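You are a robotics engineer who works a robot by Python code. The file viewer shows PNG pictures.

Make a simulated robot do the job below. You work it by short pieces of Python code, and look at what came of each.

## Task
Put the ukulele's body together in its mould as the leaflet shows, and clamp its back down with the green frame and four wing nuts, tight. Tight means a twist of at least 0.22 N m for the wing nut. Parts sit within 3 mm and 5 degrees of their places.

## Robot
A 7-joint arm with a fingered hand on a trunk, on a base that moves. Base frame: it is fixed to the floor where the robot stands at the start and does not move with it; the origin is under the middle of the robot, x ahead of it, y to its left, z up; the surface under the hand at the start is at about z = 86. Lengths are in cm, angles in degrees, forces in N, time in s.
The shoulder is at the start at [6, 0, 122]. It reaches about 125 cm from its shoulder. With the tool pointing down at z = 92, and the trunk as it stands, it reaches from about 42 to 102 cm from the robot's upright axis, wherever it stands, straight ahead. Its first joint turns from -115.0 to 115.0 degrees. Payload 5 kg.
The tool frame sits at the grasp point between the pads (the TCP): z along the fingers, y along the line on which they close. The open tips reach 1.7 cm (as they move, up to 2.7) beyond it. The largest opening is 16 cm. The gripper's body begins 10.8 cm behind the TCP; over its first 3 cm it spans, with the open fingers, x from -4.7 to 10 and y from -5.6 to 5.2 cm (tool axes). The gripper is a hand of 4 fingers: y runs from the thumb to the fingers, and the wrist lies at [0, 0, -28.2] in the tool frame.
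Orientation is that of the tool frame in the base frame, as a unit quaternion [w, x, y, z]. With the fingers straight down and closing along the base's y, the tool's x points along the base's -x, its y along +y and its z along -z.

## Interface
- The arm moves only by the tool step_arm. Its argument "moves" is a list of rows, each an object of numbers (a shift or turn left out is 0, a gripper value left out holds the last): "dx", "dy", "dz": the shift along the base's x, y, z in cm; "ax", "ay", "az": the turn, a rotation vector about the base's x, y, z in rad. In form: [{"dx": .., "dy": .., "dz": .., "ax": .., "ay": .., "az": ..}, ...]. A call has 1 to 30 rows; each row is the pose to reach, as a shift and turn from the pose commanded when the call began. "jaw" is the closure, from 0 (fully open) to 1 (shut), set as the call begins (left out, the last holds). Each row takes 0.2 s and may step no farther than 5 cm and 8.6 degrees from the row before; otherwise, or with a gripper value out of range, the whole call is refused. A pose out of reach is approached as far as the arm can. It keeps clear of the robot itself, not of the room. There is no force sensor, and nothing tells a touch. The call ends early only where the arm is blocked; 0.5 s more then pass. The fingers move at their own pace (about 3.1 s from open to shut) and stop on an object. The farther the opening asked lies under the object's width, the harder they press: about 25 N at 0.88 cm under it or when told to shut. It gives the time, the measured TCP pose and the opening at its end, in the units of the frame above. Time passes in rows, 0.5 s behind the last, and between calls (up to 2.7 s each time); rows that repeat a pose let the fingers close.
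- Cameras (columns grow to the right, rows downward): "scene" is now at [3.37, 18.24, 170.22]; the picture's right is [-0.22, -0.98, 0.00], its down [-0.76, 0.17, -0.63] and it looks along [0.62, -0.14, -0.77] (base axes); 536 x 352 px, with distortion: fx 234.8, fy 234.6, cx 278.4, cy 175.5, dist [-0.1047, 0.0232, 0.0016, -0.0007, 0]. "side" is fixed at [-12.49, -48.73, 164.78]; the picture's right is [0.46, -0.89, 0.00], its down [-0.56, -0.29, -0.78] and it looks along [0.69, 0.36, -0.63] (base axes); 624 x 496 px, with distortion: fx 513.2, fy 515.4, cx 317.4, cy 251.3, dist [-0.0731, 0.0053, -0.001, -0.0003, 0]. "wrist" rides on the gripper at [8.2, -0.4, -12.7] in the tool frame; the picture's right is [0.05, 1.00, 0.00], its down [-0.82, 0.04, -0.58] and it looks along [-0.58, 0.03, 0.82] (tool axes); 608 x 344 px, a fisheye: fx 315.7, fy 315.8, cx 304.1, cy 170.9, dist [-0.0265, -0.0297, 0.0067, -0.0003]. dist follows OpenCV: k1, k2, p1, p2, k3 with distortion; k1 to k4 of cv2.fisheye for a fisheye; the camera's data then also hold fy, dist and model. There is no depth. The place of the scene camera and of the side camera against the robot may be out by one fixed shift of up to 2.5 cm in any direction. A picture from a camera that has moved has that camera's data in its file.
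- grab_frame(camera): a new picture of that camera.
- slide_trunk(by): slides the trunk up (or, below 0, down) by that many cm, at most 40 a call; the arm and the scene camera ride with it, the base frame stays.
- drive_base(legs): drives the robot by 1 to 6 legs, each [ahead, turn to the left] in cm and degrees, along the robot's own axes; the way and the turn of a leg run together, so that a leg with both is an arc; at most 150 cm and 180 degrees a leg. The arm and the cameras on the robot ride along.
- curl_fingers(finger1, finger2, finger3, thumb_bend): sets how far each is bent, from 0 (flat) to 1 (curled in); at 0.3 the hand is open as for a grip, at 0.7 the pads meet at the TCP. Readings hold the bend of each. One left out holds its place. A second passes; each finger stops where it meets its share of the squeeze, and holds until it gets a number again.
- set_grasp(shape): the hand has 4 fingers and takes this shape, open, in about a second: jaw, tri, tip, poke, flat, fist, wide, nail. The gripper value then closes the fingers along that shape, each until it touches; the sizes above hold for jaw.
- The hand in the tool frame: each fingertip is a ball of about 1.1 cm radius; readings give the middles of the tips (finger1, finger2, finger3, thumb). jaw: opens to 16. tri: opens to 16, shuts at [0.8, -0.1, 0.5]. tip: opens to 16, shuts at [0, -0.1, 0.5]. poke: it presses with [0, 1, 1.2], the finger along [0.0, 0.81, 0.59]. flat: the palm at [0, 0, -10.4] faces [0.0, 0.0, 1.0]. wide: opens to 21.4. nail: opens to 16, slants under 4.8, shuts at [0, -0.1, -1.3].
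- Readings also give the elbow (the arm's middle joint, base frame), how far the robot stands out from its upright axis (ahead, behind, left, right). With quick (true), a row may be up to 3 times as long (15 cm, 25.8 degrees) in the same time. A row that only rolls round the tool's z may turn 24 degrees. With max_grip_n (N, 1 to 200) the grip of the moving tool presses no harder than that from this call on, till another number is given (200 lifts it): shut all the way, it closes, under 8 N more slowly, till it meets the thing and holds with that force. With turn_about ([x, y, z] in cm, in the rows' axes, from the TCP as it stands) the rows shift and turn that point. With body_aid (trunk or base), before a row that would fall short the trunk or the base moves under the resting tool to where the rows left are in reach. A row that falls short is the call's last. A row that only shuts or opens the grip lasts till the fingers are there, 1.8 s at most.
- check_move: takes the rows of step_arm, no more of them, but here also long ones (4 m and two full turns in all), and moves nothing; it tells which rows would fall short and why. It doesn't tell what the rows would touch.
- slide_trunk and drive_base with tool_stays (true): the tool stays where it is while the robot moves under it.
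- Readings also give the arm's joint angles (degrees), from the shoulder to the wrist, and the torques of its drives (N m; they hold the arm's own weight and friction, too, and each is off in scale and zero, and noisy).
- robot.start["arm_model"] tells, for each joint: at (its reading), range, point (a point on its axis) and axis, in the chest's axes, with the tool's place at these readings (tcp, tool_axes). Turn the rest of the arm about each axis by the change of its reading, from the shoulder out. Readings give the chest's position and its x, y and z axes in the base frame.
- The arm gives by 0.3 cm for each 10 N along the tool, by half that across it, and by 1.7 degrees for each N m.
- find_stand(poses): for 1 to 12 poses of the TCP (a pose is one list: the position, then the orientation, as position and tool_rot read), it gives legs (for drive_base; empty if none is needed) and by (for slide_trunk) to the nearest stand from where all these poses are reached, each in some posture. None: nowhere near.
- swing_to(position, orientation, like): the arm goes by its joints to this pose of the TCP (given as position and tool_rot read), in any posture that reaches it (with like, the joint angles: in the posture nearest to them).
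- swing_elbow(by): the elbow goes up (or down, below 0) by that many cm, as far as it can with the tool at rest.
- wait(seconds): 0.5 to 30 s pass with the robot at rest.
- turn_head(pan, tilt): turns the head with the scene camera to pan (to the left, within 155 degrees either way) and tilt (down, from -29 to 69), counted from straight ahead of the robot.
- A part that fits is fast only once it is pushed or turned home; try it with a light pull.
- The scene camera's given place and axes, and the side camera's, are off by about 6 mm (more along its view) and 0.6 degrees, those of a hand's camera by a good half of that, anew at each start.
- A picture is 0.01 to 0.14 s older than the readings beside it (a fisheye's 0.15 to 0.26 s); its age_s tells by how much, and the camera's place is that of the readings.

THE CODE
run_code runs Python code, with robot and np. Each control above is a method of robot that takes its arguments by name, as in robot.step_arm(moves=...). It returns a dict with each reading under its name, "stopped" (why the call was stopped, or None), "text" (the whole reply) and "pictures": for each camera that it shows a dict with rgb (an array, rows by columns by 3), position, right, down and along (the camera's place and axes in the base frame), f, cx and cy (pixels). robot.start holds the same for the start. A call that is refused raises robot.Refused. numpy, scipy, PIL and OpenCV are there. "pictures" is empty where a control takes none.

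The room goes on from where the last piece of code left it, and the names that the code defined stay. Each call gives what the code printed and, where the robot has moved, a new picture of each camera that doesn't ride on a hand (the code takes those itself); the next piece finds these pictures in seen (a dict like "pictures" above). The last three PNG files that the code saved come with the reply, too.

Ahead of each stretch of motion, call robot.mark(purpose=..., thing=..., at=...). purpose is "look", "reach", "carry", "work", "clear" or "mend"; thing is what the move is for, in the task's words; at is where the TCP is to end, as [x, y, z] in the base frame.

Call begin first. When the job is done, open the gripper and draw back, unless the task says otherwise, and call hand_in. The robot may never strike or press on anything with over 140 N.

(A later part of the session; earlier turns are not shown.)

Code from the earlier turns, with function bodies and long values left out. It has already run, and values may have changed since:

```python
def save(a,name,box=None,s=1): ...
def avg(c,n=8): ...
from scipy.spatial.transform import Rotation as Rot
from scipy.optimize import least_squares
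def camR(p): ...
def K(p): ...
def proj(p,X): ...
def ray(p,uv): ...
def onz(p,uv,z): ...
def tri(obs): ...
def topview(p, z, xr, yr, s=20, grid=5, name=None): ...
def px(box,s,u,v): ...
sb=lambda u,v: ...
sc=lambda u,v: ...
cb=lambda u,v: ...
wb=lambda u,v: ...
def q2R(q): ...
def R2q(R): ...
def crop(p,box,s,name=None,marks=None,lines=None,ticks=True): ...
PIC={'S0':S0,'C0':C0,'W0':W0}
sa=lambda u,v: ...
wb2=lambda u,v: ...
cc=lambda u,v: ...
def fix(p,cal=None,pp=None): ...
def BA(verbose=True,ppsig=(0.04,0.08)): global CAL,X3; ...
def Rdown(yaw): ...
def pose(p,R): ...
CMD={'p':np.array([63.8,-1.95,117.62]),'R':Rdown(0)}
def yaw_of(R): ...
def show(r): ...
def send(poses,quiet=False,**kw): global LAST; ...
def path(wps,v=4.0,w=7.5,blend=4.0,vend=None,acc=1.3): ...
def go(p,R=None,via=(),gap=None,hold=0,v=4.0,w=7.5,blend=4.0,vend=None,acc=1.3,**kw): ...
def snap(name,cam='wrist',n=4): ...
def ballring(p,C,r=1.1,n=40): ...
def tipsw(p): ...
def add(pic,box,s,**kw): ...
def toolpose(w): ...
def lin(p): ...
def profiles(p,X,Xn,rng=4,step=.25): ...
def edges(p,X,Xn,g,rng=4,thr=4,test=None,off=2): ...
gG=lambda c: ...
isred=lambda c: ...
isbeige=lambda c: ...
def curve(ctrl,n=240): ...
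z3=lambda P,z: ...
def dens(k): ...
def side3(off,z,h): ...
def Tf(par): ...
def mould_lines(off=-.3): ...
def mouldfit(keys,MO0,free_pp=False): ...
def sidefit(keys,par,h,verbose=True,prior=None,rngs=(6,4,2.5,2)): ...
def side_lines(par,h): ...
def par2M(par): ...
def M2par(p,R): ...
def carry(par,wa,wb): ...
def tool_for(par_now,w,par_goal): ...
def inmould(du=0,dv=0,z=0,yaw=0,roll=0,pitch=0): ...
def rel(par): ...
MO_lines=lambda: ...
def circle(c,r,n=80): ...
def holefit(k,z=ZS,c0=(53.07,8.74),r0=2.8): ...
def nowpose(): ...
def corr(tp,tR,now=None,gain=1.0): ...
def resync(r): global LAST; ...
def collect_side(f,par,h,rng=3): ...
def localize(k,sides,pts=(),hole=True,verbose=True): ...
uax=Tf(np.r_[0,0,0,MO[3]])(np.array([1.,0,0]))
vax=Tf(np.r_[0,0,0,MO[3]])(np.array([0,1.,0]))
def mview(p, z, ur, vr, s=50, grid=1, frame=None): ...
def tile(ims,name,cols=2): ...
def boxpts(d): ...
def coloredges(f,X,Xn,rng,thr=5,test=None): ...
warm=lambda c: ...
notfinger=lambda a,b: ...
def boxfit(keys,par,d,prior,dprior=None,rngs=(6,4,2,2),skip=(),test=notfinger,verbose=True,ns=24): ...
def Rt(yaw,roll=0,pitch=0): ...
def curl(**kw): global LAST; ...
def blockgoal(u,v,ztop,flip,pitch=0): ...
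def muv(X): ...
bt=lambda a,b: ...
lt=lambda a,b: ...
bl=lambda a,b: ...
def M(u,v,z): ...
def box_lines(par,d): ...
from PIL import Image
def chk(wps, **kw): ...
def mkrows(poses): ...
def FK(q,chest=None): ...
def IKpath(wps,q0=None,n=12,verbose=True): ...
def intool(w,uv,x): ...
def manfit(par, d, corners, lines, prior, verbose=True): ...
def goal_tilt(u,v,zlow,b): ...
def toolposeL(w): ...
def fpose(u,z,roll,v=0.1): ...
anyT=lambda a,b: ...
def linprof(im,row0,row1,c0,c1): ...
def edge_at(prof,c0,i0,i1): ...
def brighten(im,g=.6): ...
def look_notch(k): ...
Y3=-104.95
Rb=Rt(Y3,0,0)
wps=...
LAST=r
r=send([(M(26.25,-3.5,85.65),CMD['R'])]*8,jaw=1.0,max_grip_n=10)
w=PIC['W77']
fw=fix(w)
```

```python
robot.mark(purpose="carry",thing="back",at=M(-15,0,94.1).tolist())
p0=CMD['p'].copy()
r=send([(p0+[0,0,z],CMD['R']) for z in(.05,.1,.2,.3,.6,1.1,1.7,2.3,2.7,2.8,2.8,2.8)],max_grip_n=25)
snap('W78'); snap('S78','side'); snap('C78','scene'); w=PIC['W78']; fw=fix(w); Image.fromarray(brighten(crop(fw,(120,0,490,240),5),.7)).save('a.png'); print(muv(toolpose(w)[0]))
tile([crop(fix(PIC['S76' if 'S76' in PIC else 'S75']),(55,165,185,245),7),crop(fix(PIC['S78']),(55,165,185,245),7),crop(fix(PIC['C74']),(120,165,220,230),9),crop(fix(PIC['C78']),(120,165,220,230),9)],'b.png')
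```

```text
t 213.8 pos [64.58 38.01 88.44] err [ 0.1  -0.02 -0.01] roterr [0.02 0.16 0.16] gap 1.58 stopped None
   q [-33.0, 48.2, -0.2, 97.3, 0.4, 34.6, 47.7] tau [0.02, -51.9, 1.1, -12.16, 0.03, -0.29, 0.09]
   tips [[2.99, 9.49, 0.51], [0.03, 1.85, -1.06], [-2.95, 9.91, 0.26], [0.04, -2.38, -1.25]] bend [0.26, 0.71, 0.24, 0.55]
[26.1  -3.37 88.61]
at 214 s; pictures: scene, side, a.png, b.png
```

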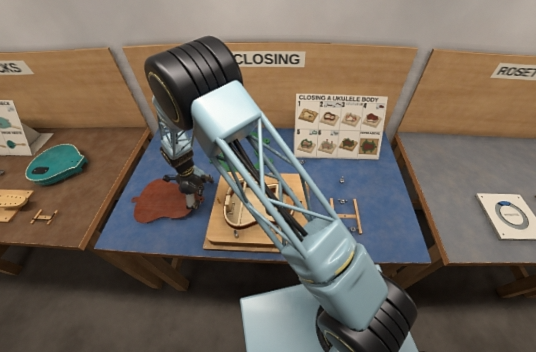

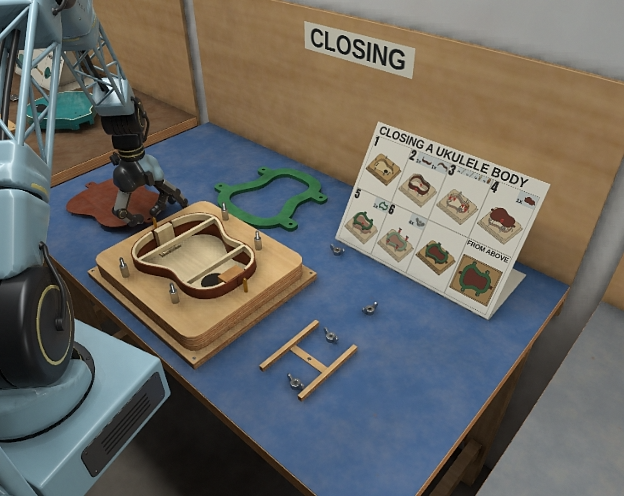

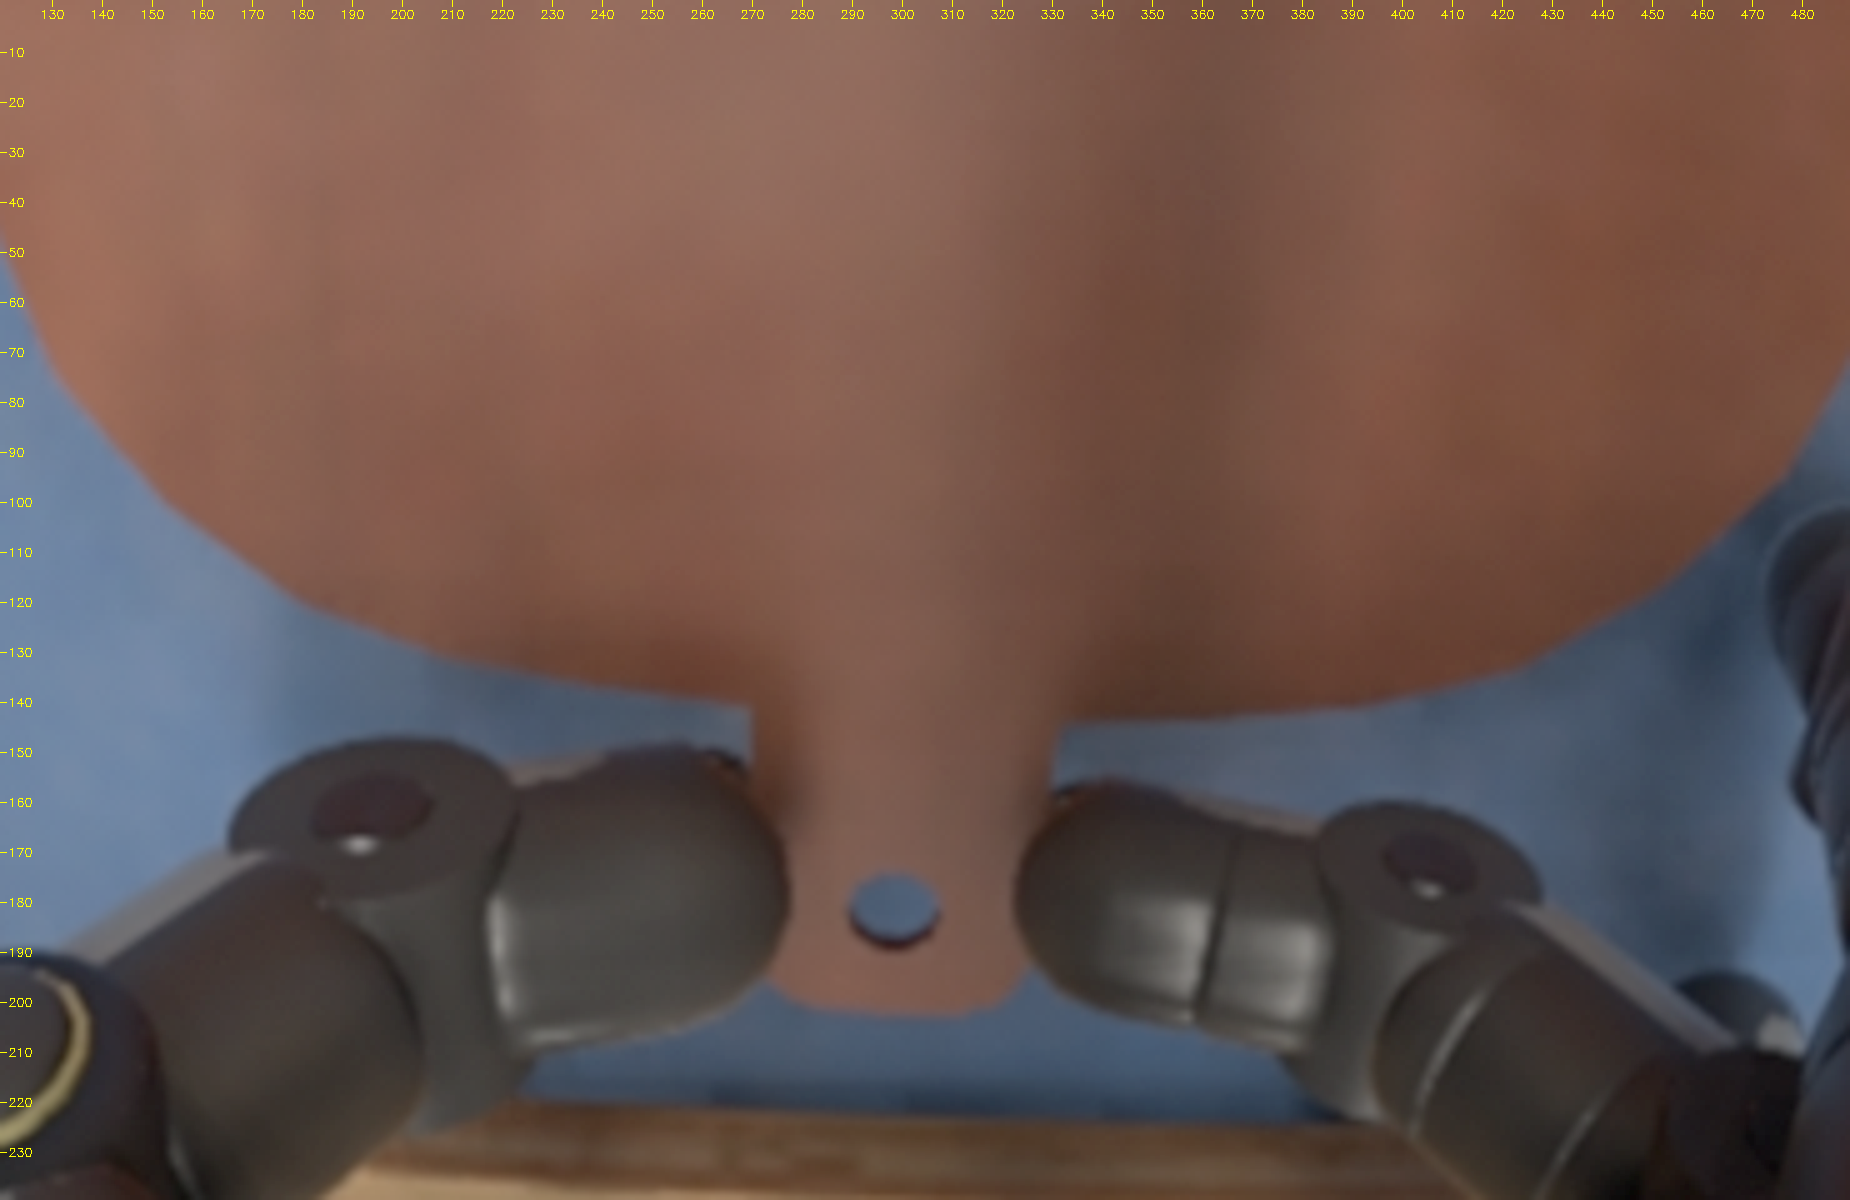

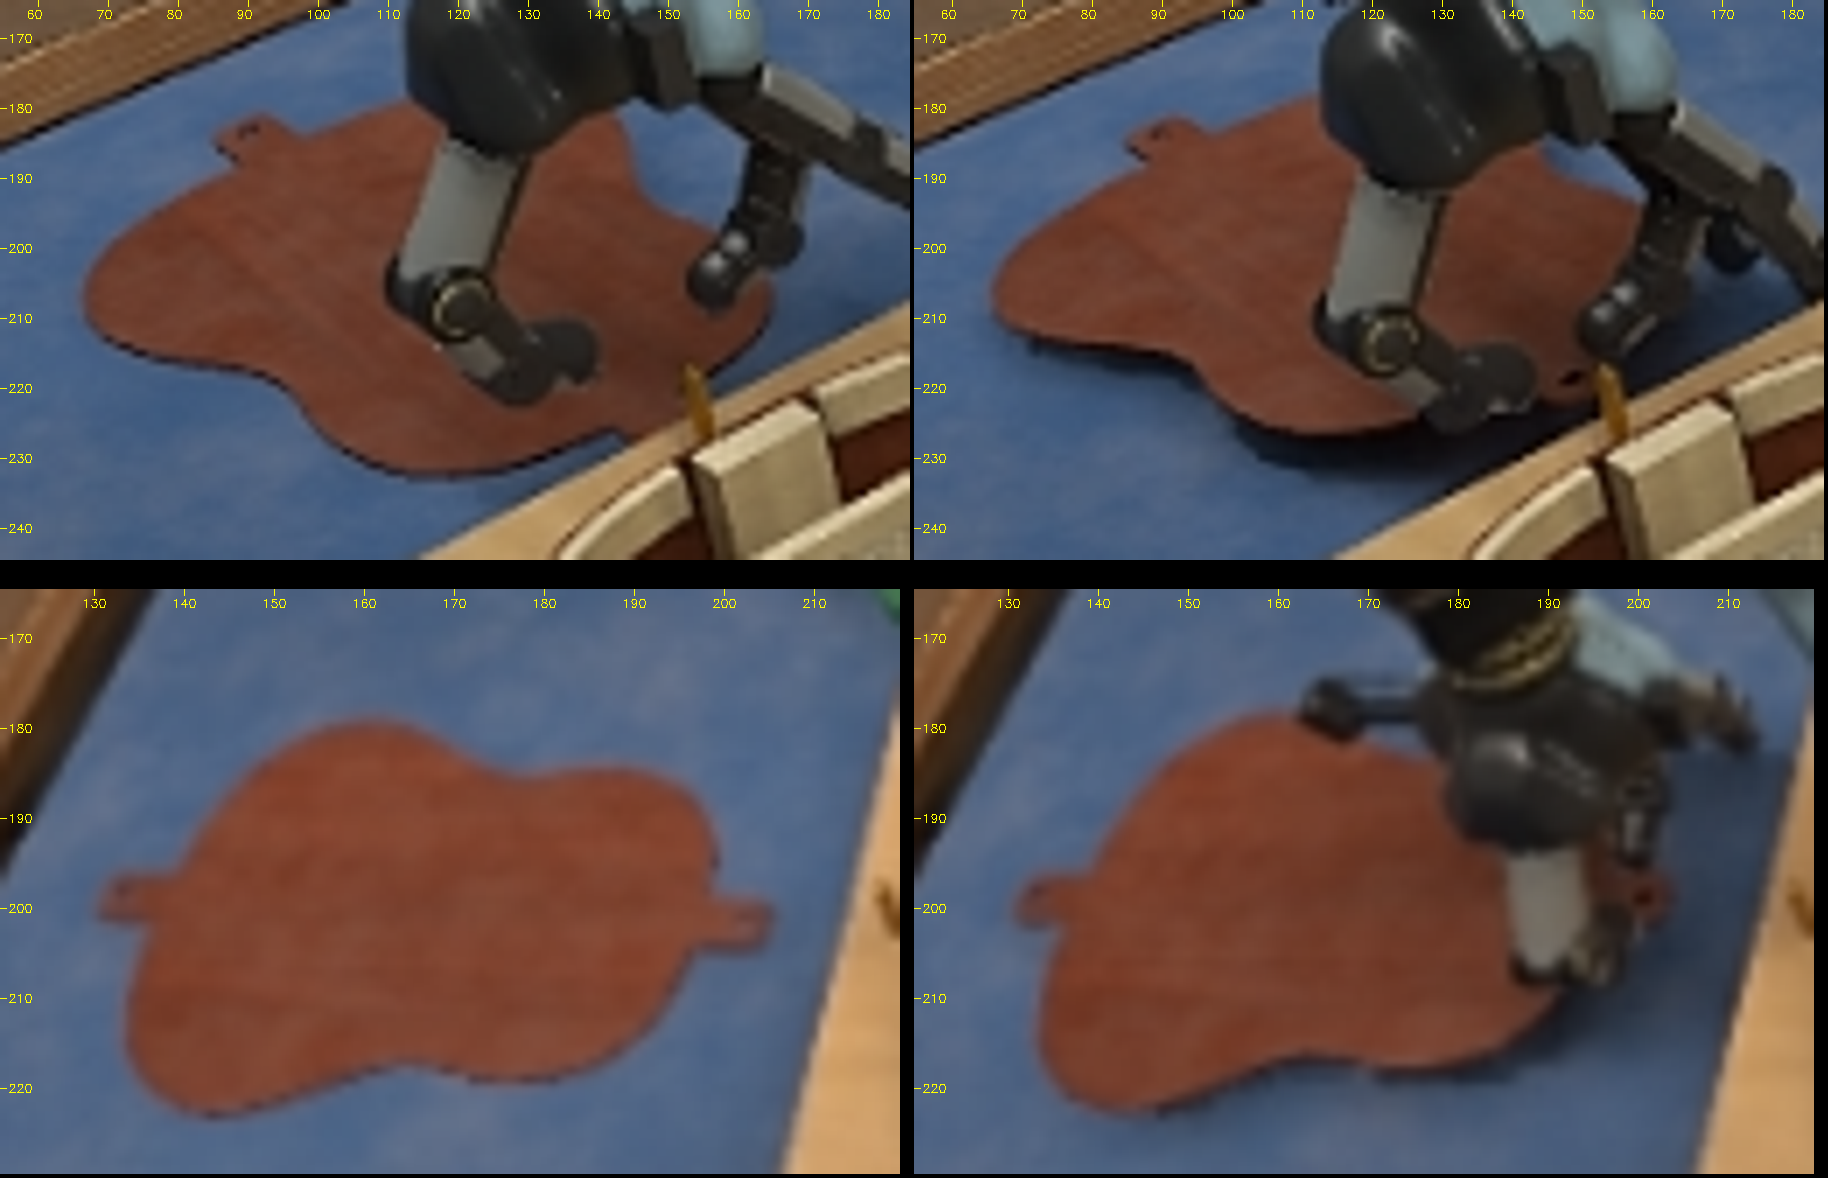

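```python
robot.mark(purpose="carry",thing="back (neck tab onto the mould's edge)",at=M(17.6,-9,91.7).tolist())
print(Rt(Y3,0,-7)[:,2]@uax)
via=[(M(25.6,-3.7,92.9),Rt(Y3+.3,0,-7)),(M(18.2,-8.8,92.9),Rt(Y3+7.5,0,-7))]
r=go(M(17.6,-9.0,92.3),Rt(Y3+8,0,-7),via=via,v=1.6,acc=.6,blend=1,vend=.4,hold=2)
snap('W79'); snap('S79','side'); snap('C79','scene'); w=PIC['W79']; fw=fix(w); crop(fw,(0,0,608,344),2.6,'a.png'); print(muv(toolpose(w)[0]))
tile([crop(fix(PIC['S79']),(80,155,230,245),6),crop(fix(PIC['C79']),(130,155,250,230),7.2)],'b.png')
```

```text
-0.12186934340514745
t 217.0 pos [67.6  28.31 92.27] err [ 0.04  0.05 -0.03] roterr [ 0.17  0.04 -0.21] gap 1.58 stopped None
   q [-29.1, 44.9, -3.0, 98.0, -5.4, 41.1, 38.4] tau [0.07, -51.17, 0.05, -12.27, -0.07, 0.12, 0.0]
   tips [[2.99, 9.49, 0.51], [0.03, 1.85, -1.06], [-3.06, 9.59, 0.39], [0.04, -2.38, -1.25]] bend [0.26, 0.71, 0.26, 0.55]
[17.47 -8.91 92.36]
at 217 s; pictures: scene, side, a.png, b.png
```

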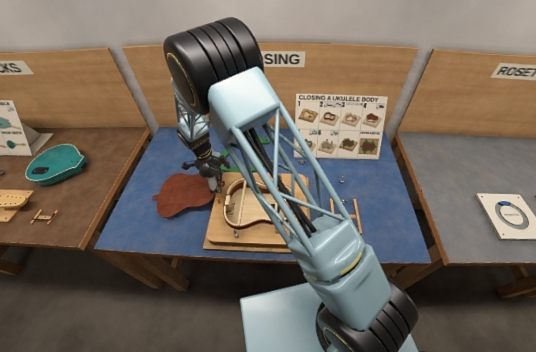

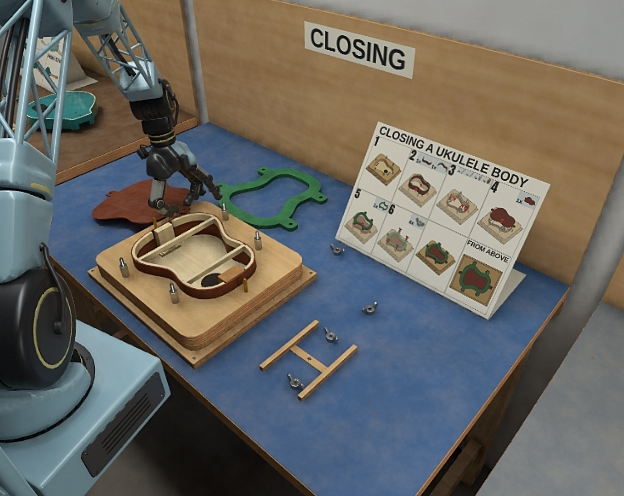

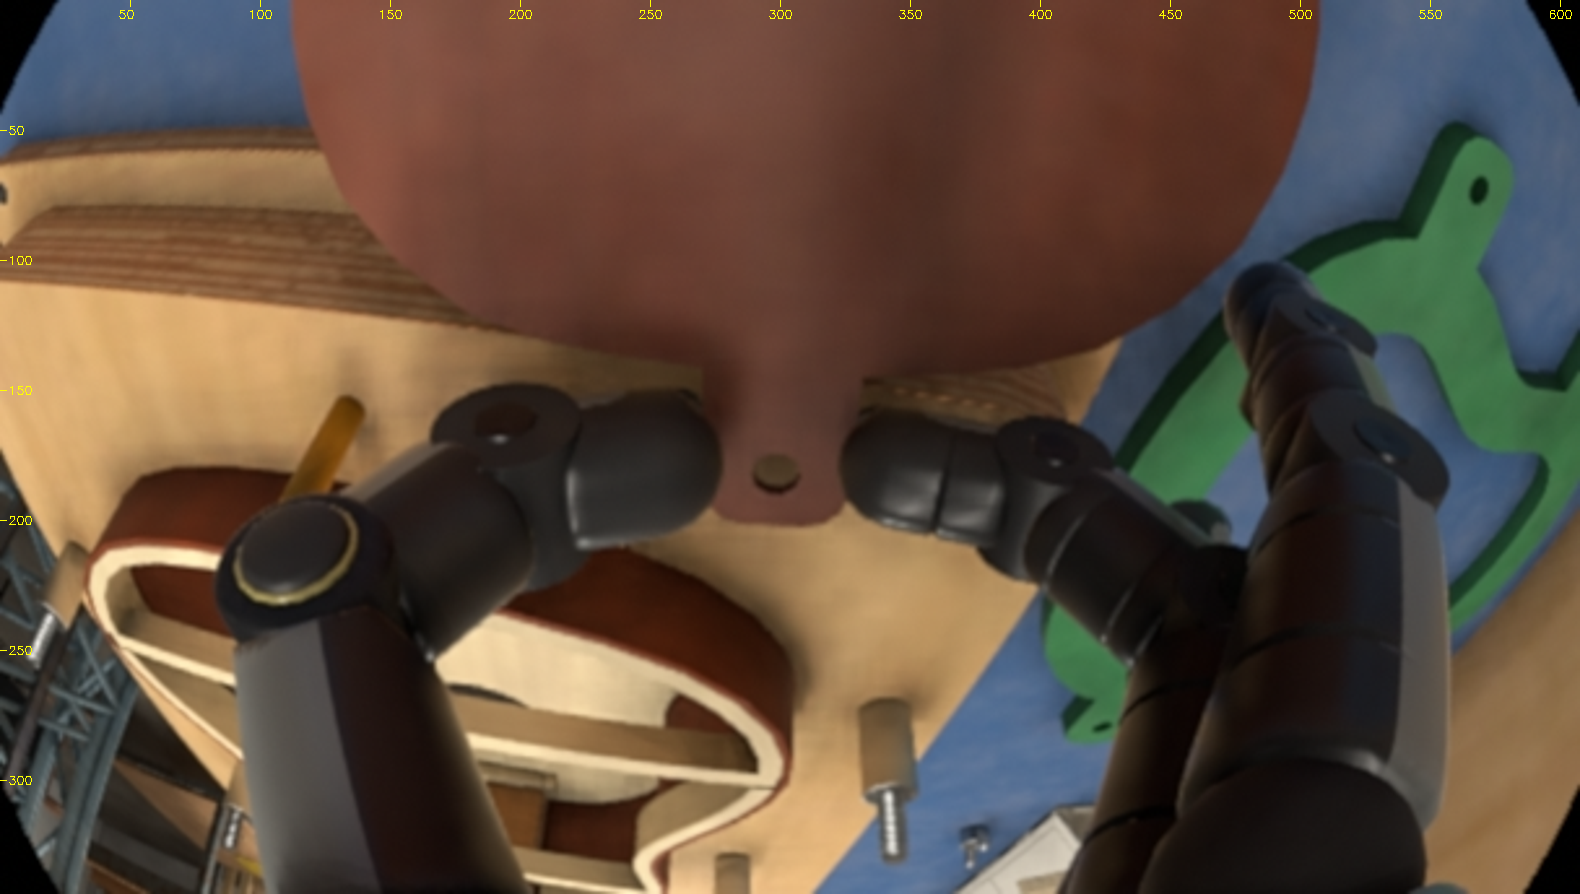

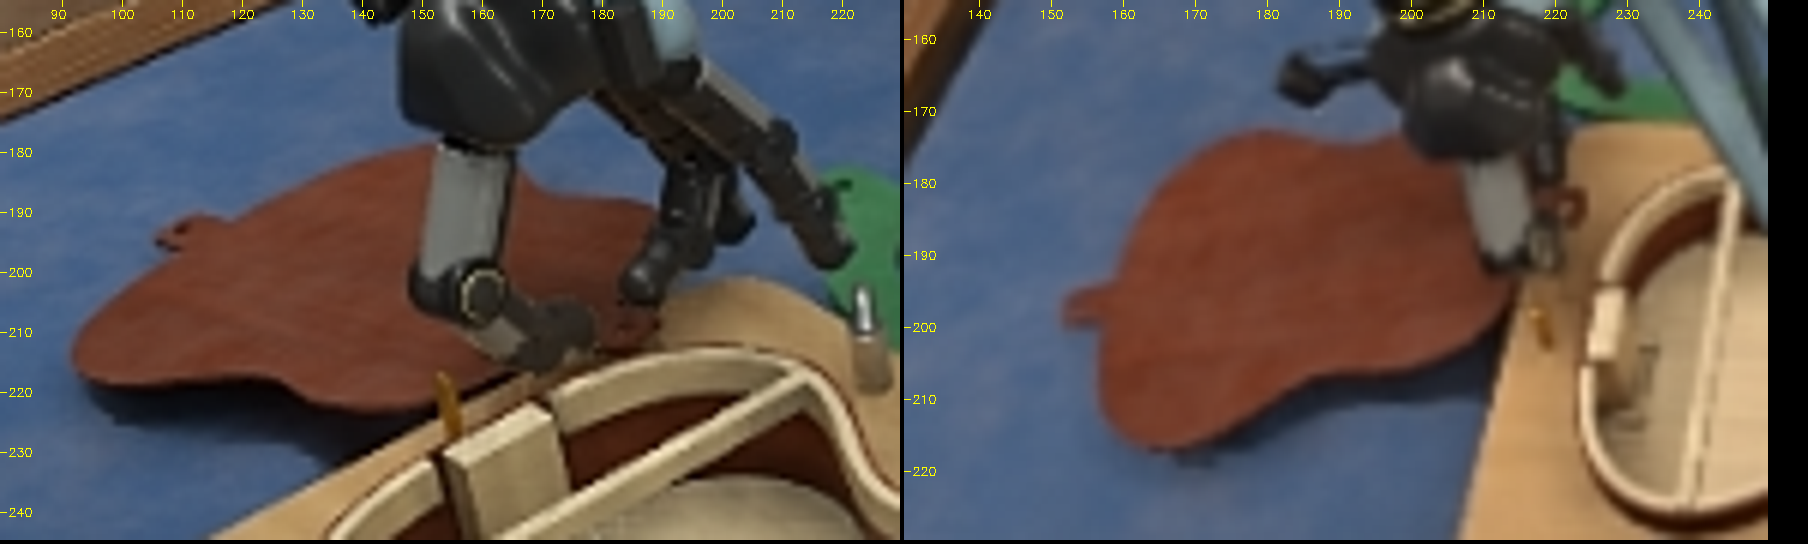

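```python
r=go(M(17.5,-9.0,91.68),None,v=.35)
robot.mark(purpose="clear",thing="back",at=M(19,-9,97).tolist())
r=send([(CMD['p'],CMD['R'])],jaw=1-4.2/16)
r=send([(CMD['p'],CMD['R'])]*2)
snap('W80'); snap('S80','side'); snap('C80','scene'); w=PIC['W80']; fw=fix(w); crop(fw,(0,0,608,344),2.6,'a.png'); print(muv(toolpose(w)[0]))
tile([crop(fix(PIC['S80']),(80,155,230,245),6),crop(fix(PIC['C80']),(130,155,250,230),7.2)],'b.png')
```

```text
t 217.8 pos [67.68 28.33 91.99] err [0.15 0.17 0.31] roterr [ 0.19  0.2  -0.29] gap 1.65 stopped None
   q [-28.9, 45.2, -3.0, 98.0, -5.4, 40.9, 38.3] tau [0.79, -45.17, 0.46, -11.6, 0.03, -0.56, 0.06]
   tips [[2.99, 9.49, 0.51], [0.03, 1.85, -1.06], [-3.06, 9.59, 0.39], [0.04, -2.38, -1.25]] bend [0.26, 0.71, 0.26, 0.55]
t 220.3 pos [67.44 28.28 91.78] err [-0.09  0.12  0.1 ] roterr [ 0.02  0.05 -0.12] gap 4.08 stopped None
   q [-29.1, 45.4, -3.1, 98.0, -5.5, 40.7, 38.4] tau [1.07, -49.92, 0.14, -11.6, -0.03, 0.07, -0.1]
   tips [[3.0, 12.17, -1.31], [-0.03, 3.11, -1.23], [-3.02, 12.31, -1.3], [0.02, -3.4, -1.43]] bend [0.02, 0.64, 0.02, 0.5]
t 221.0 pos [67.43 28.28 91.79] err [-0.1   0.12  0.11] roterr [ 0.02  0.05 -0.12] gap 4.07 stopped None
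   q [-29.0, 45.4, -3.1, 98.0, -5.4, 40.7, 38.4] tau [0.72, -48.98, -0.22, -10.92, -0.16, -0.15, 0.09]
   tips [[3.0, 12.17, -1.31], [-0.03, 3.11, -1.23], [-3.02, 12.31, -1.3], [0.02, -3.4, -1.43]] bend [0.02, 0.64, 0.02, 0.5]
[17.51 -8.79 91.79]
at 221 s; pictures: scene, side, a.png, b.png
```

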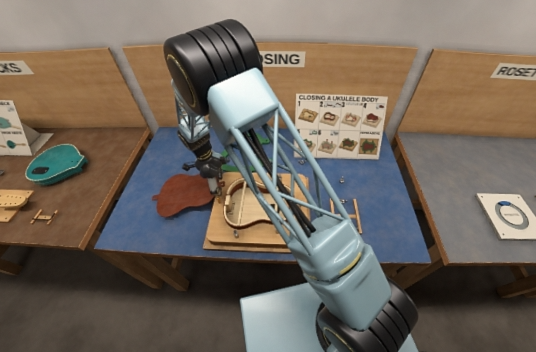

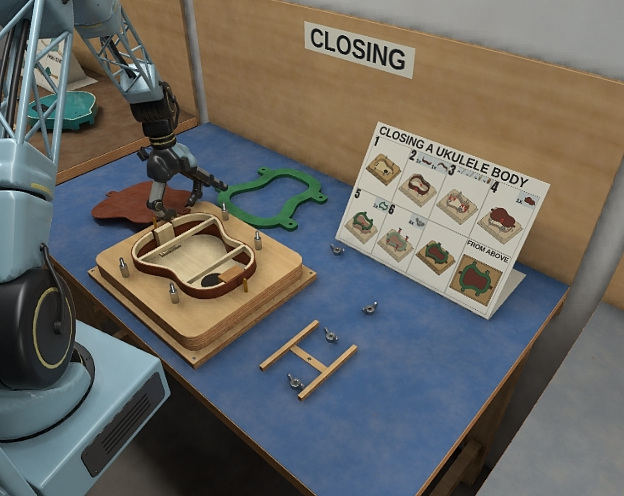

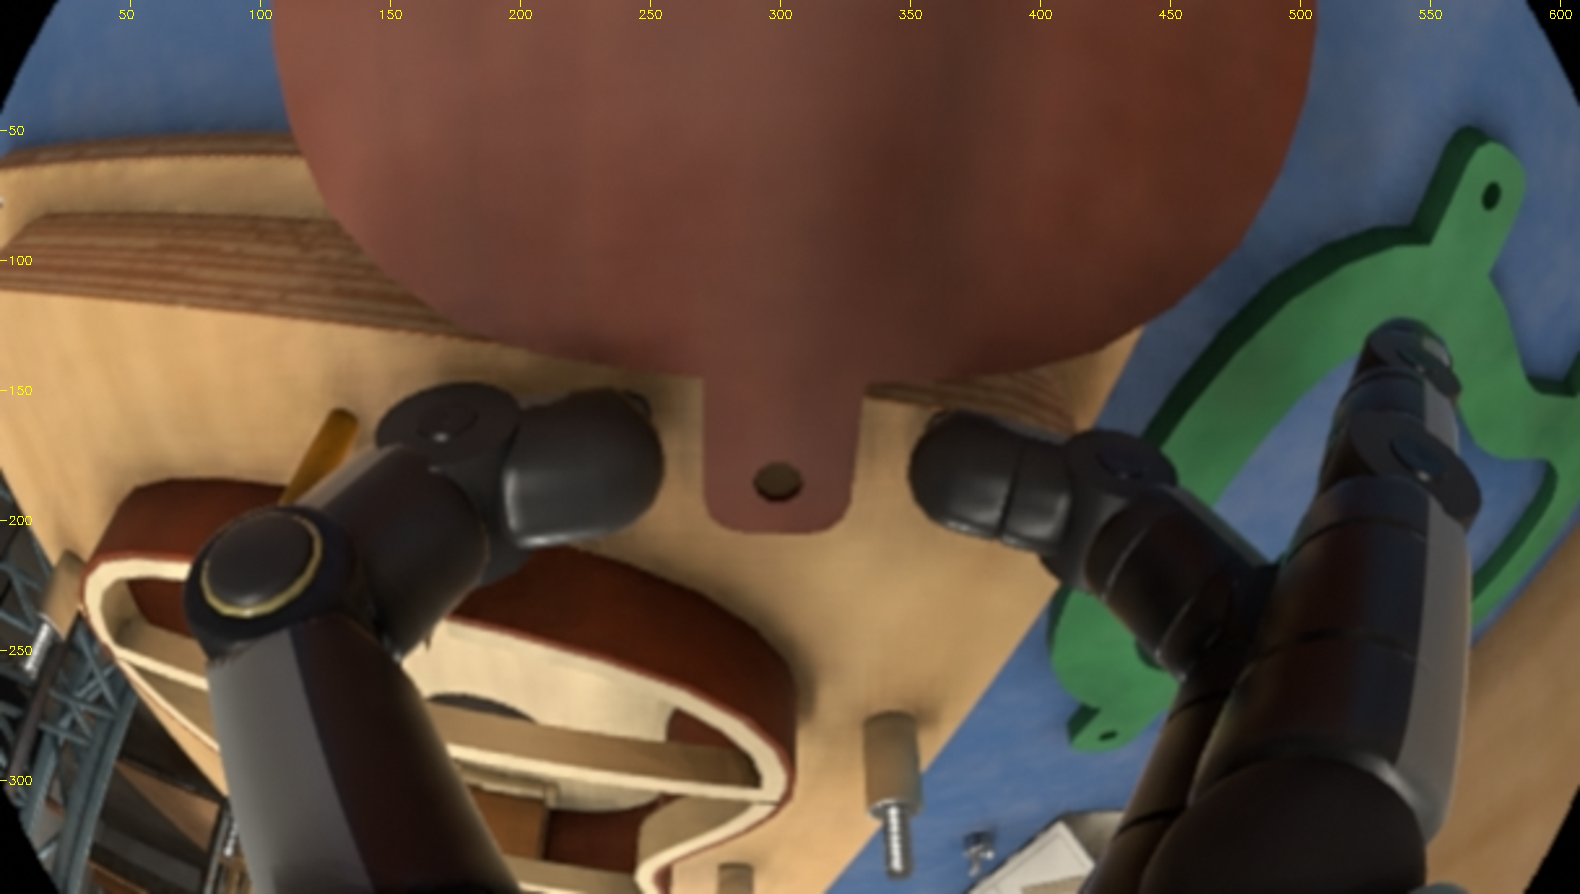

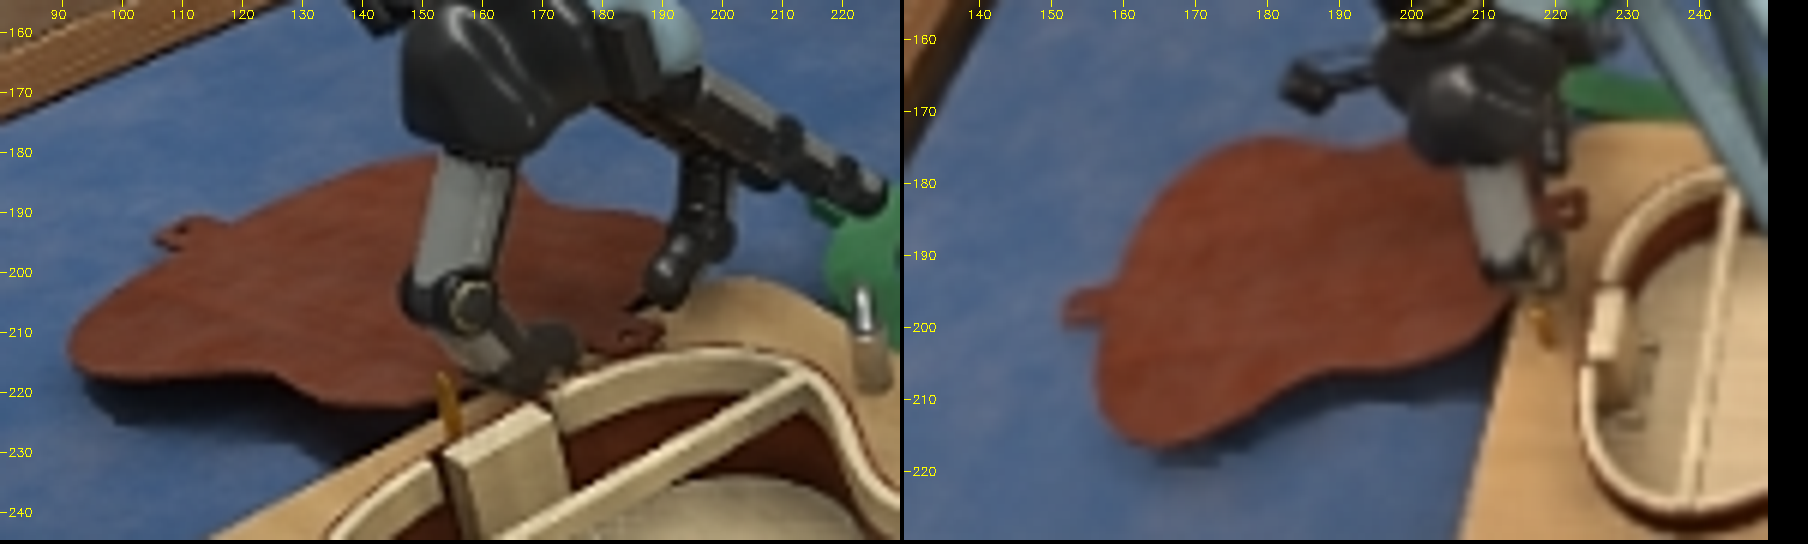

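```python
L0=side_lines(np.array([0,0,0,0,0,0.]),1)[0][0]; print(L0.shape,L0[[0,len(L0)//2,-1]])
```

```text
(240, 3) [[ 13.43   0.     0.  ]
 [  1.04   8.64   0.  ]
 [-13.43   0.02   0.  ]]
at 221 s; pictures: none, as the robot has not moved
```

```python
def back_outline(dl=.5,hw=1.45,ut=17.2):
    pts=[];nr=[]
    for h in (1,-1):
        a=side3(-dl,0,h); b=side3(-dl-.1,0,h); m=np.abs(a[:,1])>hw+.5
        pts.append(a[m][::2]); nr.append(b[m][::2])
    for s in (1,-1):
        for h in (1,-1):
            u=np.linspace(14.5,16.2,4); pts.append(np.c_[s*u,h*hw+0*u,0*u]); nr.append(np.c_[s*u,h*(hw+.1)+0*u,0*u])
        v=np.linspace(-.5,.5,4); pts.append(np.c_[s*ut+0*v,v,0*v]); nr.append(np.c_[s*(ut+.1)+0*v,v,0*v])
    return np.vstack(pts),np.vstack(nr)
def isred(a): return (a[...,0]>1.25*a[...,1])&(a[...,0]>1.3*a[...,2])&(a[...,0]>45)&(a[...,1]<125)
def notdark(a): return a.max(-1)>62
def backfit(keys,par,prior,shape=None,sprior=(1e-3,1e-3,1e-3),rngs=(6,4,2,2),holes=(),verbose=True):
    shape=BSH if shape is None else shape
    v=np.r_[par,shape].astype(float); v0=v.copy(); sig=np.r_[prior,sprior]
    for rng in rngs:
        O,On=back_outline(*v[6:]); keep=len(O); Ms=[]
        for k in keys:
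            f=fix(PIC[k]); X=Tf(v[:6])(O); Xn=Tf(v[:6])(On)
            i,uv,n=coloredges(f,X,Xn,max(1.25,rng*(1 if f['cam']=='wrist' else .5)),test=lambda a,b:isred(a)&~isred(b)&notdark(b))
            # edges that face the camera show the plate's thickness: their silhouette is the lower edge
            low=np.sum((Xn[i]-X[i])*(f['position']-X[i]),1)>0
            Ms.append((k,f,i,uv,n,low))
        On0=(On-O)*10; s0=v[6:].copy(); body=np.arange(len(O))<len(O)-24; tip=np.zeros(len(O),bool); tip[[-1,-2,-3,-4,-13,-14,-15,-16]]=True
        def res(v,split=False):
            d=np.where(body,v[6]-s0[0],np.where(tip,v[8]-s0[2],v[7]-s0[1])); Q=O+On0*d[:,None]; L=[]
            for k,f,i,uv,n,low in Ms:
                P=Q[i].copy(); P[:,2]-=.25*low; L.append(np.sum((proj(f,Tf(v[:6])(P))-uv)*n,1) if len(i) else np.zeros(0))
            if split: return L
            H=[(np.ravel(proj(fix(PIC[k]),Tf(v[:6])(np.array([u,0,0.]))))-np.array(uv))*3 for k,u,uv in holes]
            return np.concatenate(L+H+[(v-v0)/sig])
        v=least_squares(res,v,loss='soft_l1',f_scale=.5).x
    if verbose: print(np.round(rel(v[:6]),2),np.round(v[6:],2),[(m[0],len(r),round(float(r.std()),2) if len(r) else 0) for m,r in zip(Ms,res(v,True))])
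    return v[:6],v[6:]
def back_lines(par):
    T=Tf(par); L=[(T(side3(-BSH[0],0,h)),(0,255,0)) for h in(1,-1)]
    t=np.linspace(0,2*np.pi,25)
    for s in(1,-1):
        L.append((T(np.c_[s*16.03+.45*np.cos(t),.45*np.sin(t),0*t]),(0,255,255)))
        L.append((T(np.array([[s*14,BSH[1],0],[s*BSH[2],BSH[1],0],[s*BSH[2],-BSH[1],0],[s*14,-BSH[1],0]])),(0,255,0)))
    return L
BSH=np.array([.5,1.45,17.2])
B0,BSH=backfit(['W75','S75','C74','W69'],inmould(41.25,-3.4,86.28,0,0,0),[.5,.5,.01,1,.01,.01],sprior=(.3,.2,.2))
g=inmould(32.2,-6.9,89.4,8,0,10.5)
BL,_=backfit(['W80','S80','C80'],g,[1,1,.3,2,2,1],rngs=(10,8,6,4,2,2))
print(muv(Tf(BL)(np.array([17.2,0,-.25]))),muv(Tf(BL)(np.array([-14.3,0,-.25]))))
crop(fix(PIC['W80']),(0,0,608,344),2.6,'a.png',lines=back_lines(BL))
tile([crop(fix(PIC['S80']),(80,155,230,245),6,lines=back_lines(BL)),crop(fix(PIC['C80']),(130,155,250,230),7.2,lines=back_lines(BL))],'b.png')
```

```text
[41.37 -3.53 -5.47 -0.59  0.    0.  ] [ 0.65  1.42 17.37] [('W75', 66, 0.79), ('S75', 150, 0.44), ('C74', 233, 0.3), ('W69', 182, 0.7)]
[32.51 -6.79 -2.4   6.76  1.31 11.53] [ 0.65  1.42 17.37] [('W80', 30, 0.5), ('S80', 105, 0.25), ('C80', 118, 0.28)]
[49.19 -4.81 85.68] [18.54 -8.44 91.98]
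at 221 s; pictures: a.png, b.png
```

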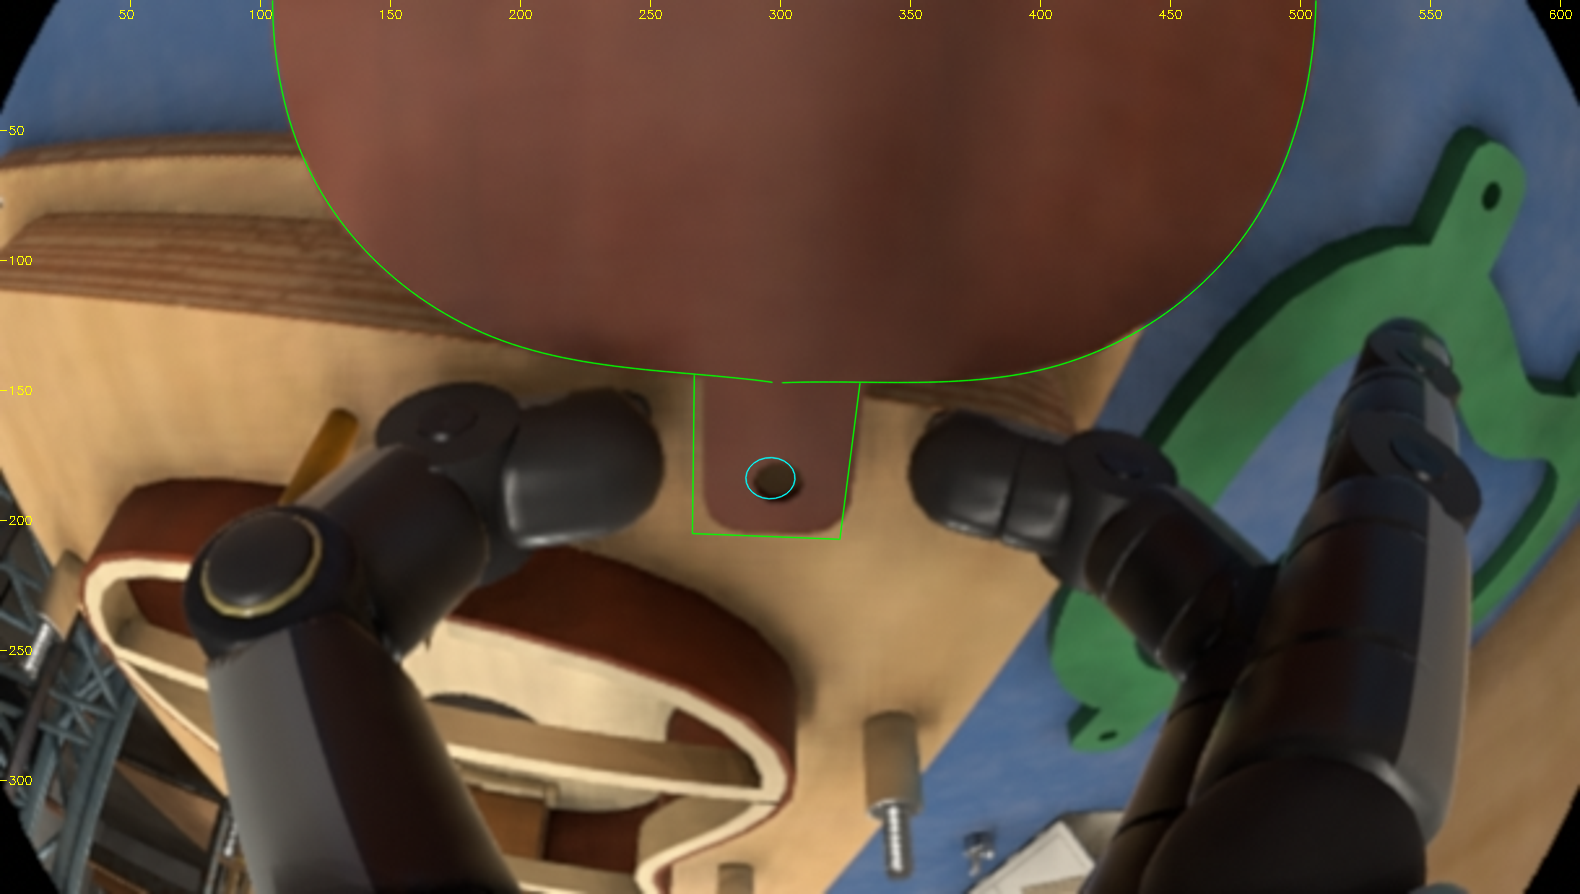

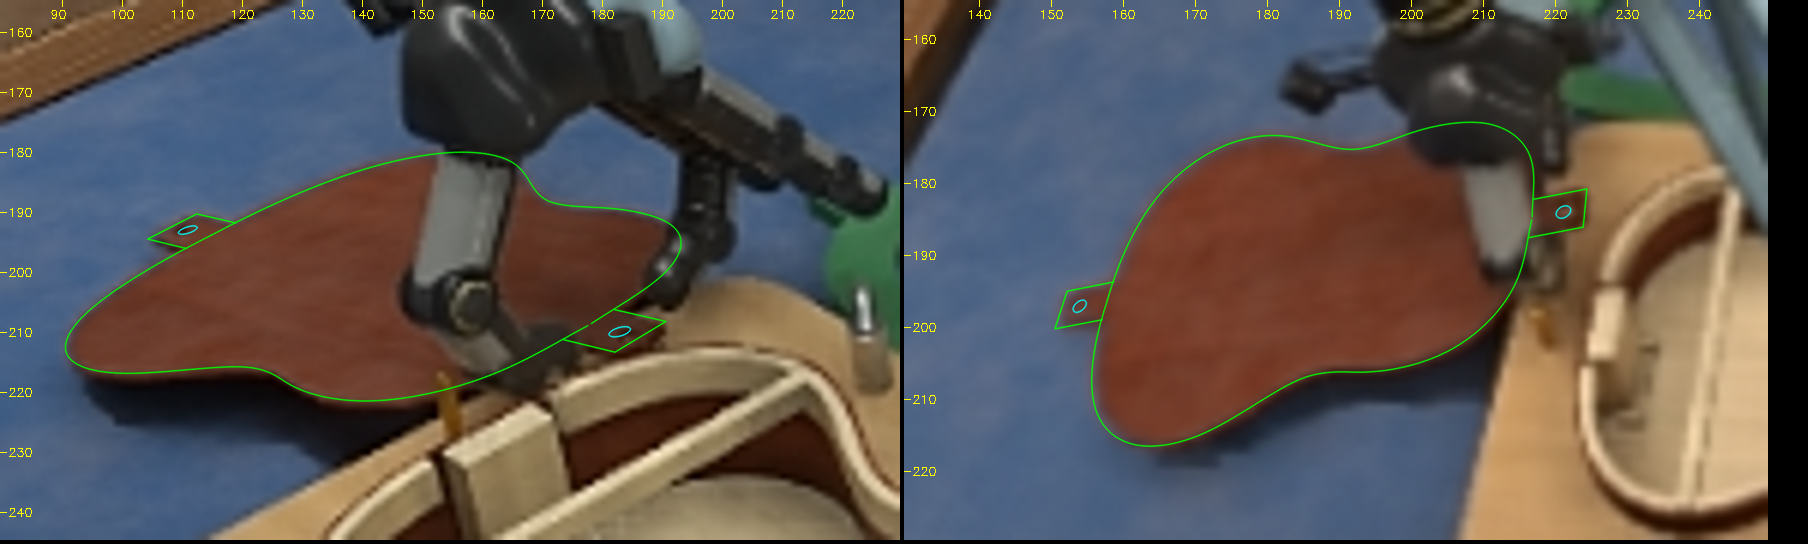

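```python
BSH=np.array([.6,1.42,17.25])
a=side3(-BSH[0],0,1); print([(round(u,1),round(float(np.interp(u,a[::-1,0],a[::-1,1])),2)) for u in np.arange(-7,4,1.)])
g=inmould(32.4,-6.8,89.38,7,1.3,10.4)
BL,_=backfit(['W80','S80','C80'],g,[1,1,.03,2,1,.05],rngs=(4,2,2))
print(muv(Tf(BL)(np.array([17.2,0,-.25]))),muv(Tf(BL)(np.array([-14.8,0,-.25]))))
RT0=np.array([[1,0,0],[0,-1,0],[0,0,-1.]])  # tool axes in the plate's frame: x to the tail, fingers on the far side
def back_grip(par,up=0,u0=-1.7,v0=0):
    p,R=par2M(par); return p+R@np.array([u0,v0,-.35+up]),R@RT0
tp,tR=back_grip(BL,4.5); print(muv(tp),np.degrees(Rot.from_matrix(tR@CMD['R'].T).as_rotvec()))
robot.mark(purpose="reach",thing="back (by its waist)",at=back_grip(BL)[0].tolist())
r=go(tp,tR,via=[(CMD['p']+[0,0,3.5],None),(M(25,-8,96),tR)],gap=9,v=3.5,blend=2)
r=robot.set_grasp(shape='wide'); LAST=r; show(r)
r=send([back_grip(BL,3.5),back_grip(BL,3.2)]+[back_grip(BL,3.2)]*2)
snap('W81'); snap('S81','side'); w=PIC['W81']
BL2,_=backfit(['W81','S81'],BL,[1,1,.1,2,1,.1],rngs=(6,4,2,2))
crop(fix(w),(0,0,608,344),2.6,'a.png',lines=back_lines(BL2))
```

```text
[(np.float64(-7.0), 8.97), (np.float64(-6.0), 8.94), (np.float64(-5.0), 8.83), (np.float64(-4.0), 8.63), (np.float64(-3.0), 8.44), (np.float64(-2.0), 8.36), (np.float64(-1.0), 8.47), (np.float64(0.0), 8.81), (np.float64(1.0), 9.29), (np.float64(2.0), 9.83), (np.float64(3.0), 10.35)]
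[32.28 -6.74 -2.31  7.23  1.29 10.93] [ 0.6   1.42 17.25] [('W80', 27, 0.95), ('S80', 105, 0.16), ('C80', 117, 0.19)]
[48.99 -4.62 85.95] [17.82 -8.57 92.02]
[31.42 -6.95 93.85] [-3.74  1.77 -0.98]
t 223.0 pos [69.25 42.24 93.8 ] err [ 0.11  0.1  -0.05] roterr [-0.13  0.17 -0.15] gap 8.96 stopped None
   q [-38.2, 53.3, -3.5, 77.8, -4.9, 57.8, 47.1] tau [1.01, -57.07, 0.07, -13.09, -0.1, 0.16, 0.01]
   tips [[3.0, 12.17, -1.31], [-0.04, 5.54, 0.57], [-3.02, 12.31, -1.3], [-0.03, -5.83, 0.44]] bend [0.02, 0.48, 0.02, 0.47]
t 223.9 pos [69.25 42.2  93.83] err [ 0.11  0.06 -0.02] roterr [-0.05  0.08 -0.14] gap 16.0 stopped None
   q [-38.2, 53.2, -3.5, 78.0, -4.9, 57.7, 47.0] tau [0.38, -57.37, -0.07, -13.81, -0.22, 0.13, -0.01]
   tips [[3.03, 11.6, -0.83], [0.04, 11.71, -1.01], [-2.99, 11.79, -0.89], [0.05, -11.5, -1.14]] bend [0.07, 0.09, 0.06, 0.33]
t 225.3 pos [69.08 41.87 92.52] err [-0.   -0.03 -0.06] roterr [-0.13  0.17 -0.15] gap 19.55 stopped None
   q [-38.1, 54.0, -3.5, 78.4, -5.0, 56.5, 47.0] tau [0.12, -57.13, -0.56, -13.94, -0.22, 0.1, -0.08]
   tips [[2.99, 11.53, -0.72], [-0.03, 11.85, -1.17], [-2.93, 11.63, -0.75], [0.0, -11.88, -1.57]] bend [0.08, 0.08, 0.08, 0.0]
[32.22 -6.73 -2.15  7.52  1.77 10.58] [ 0.6   1.42 17.25] [('W81', 113, 0.59), ('S81', 131, 0.27)]
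at 226 s; pictures: scene, side, a.png
```

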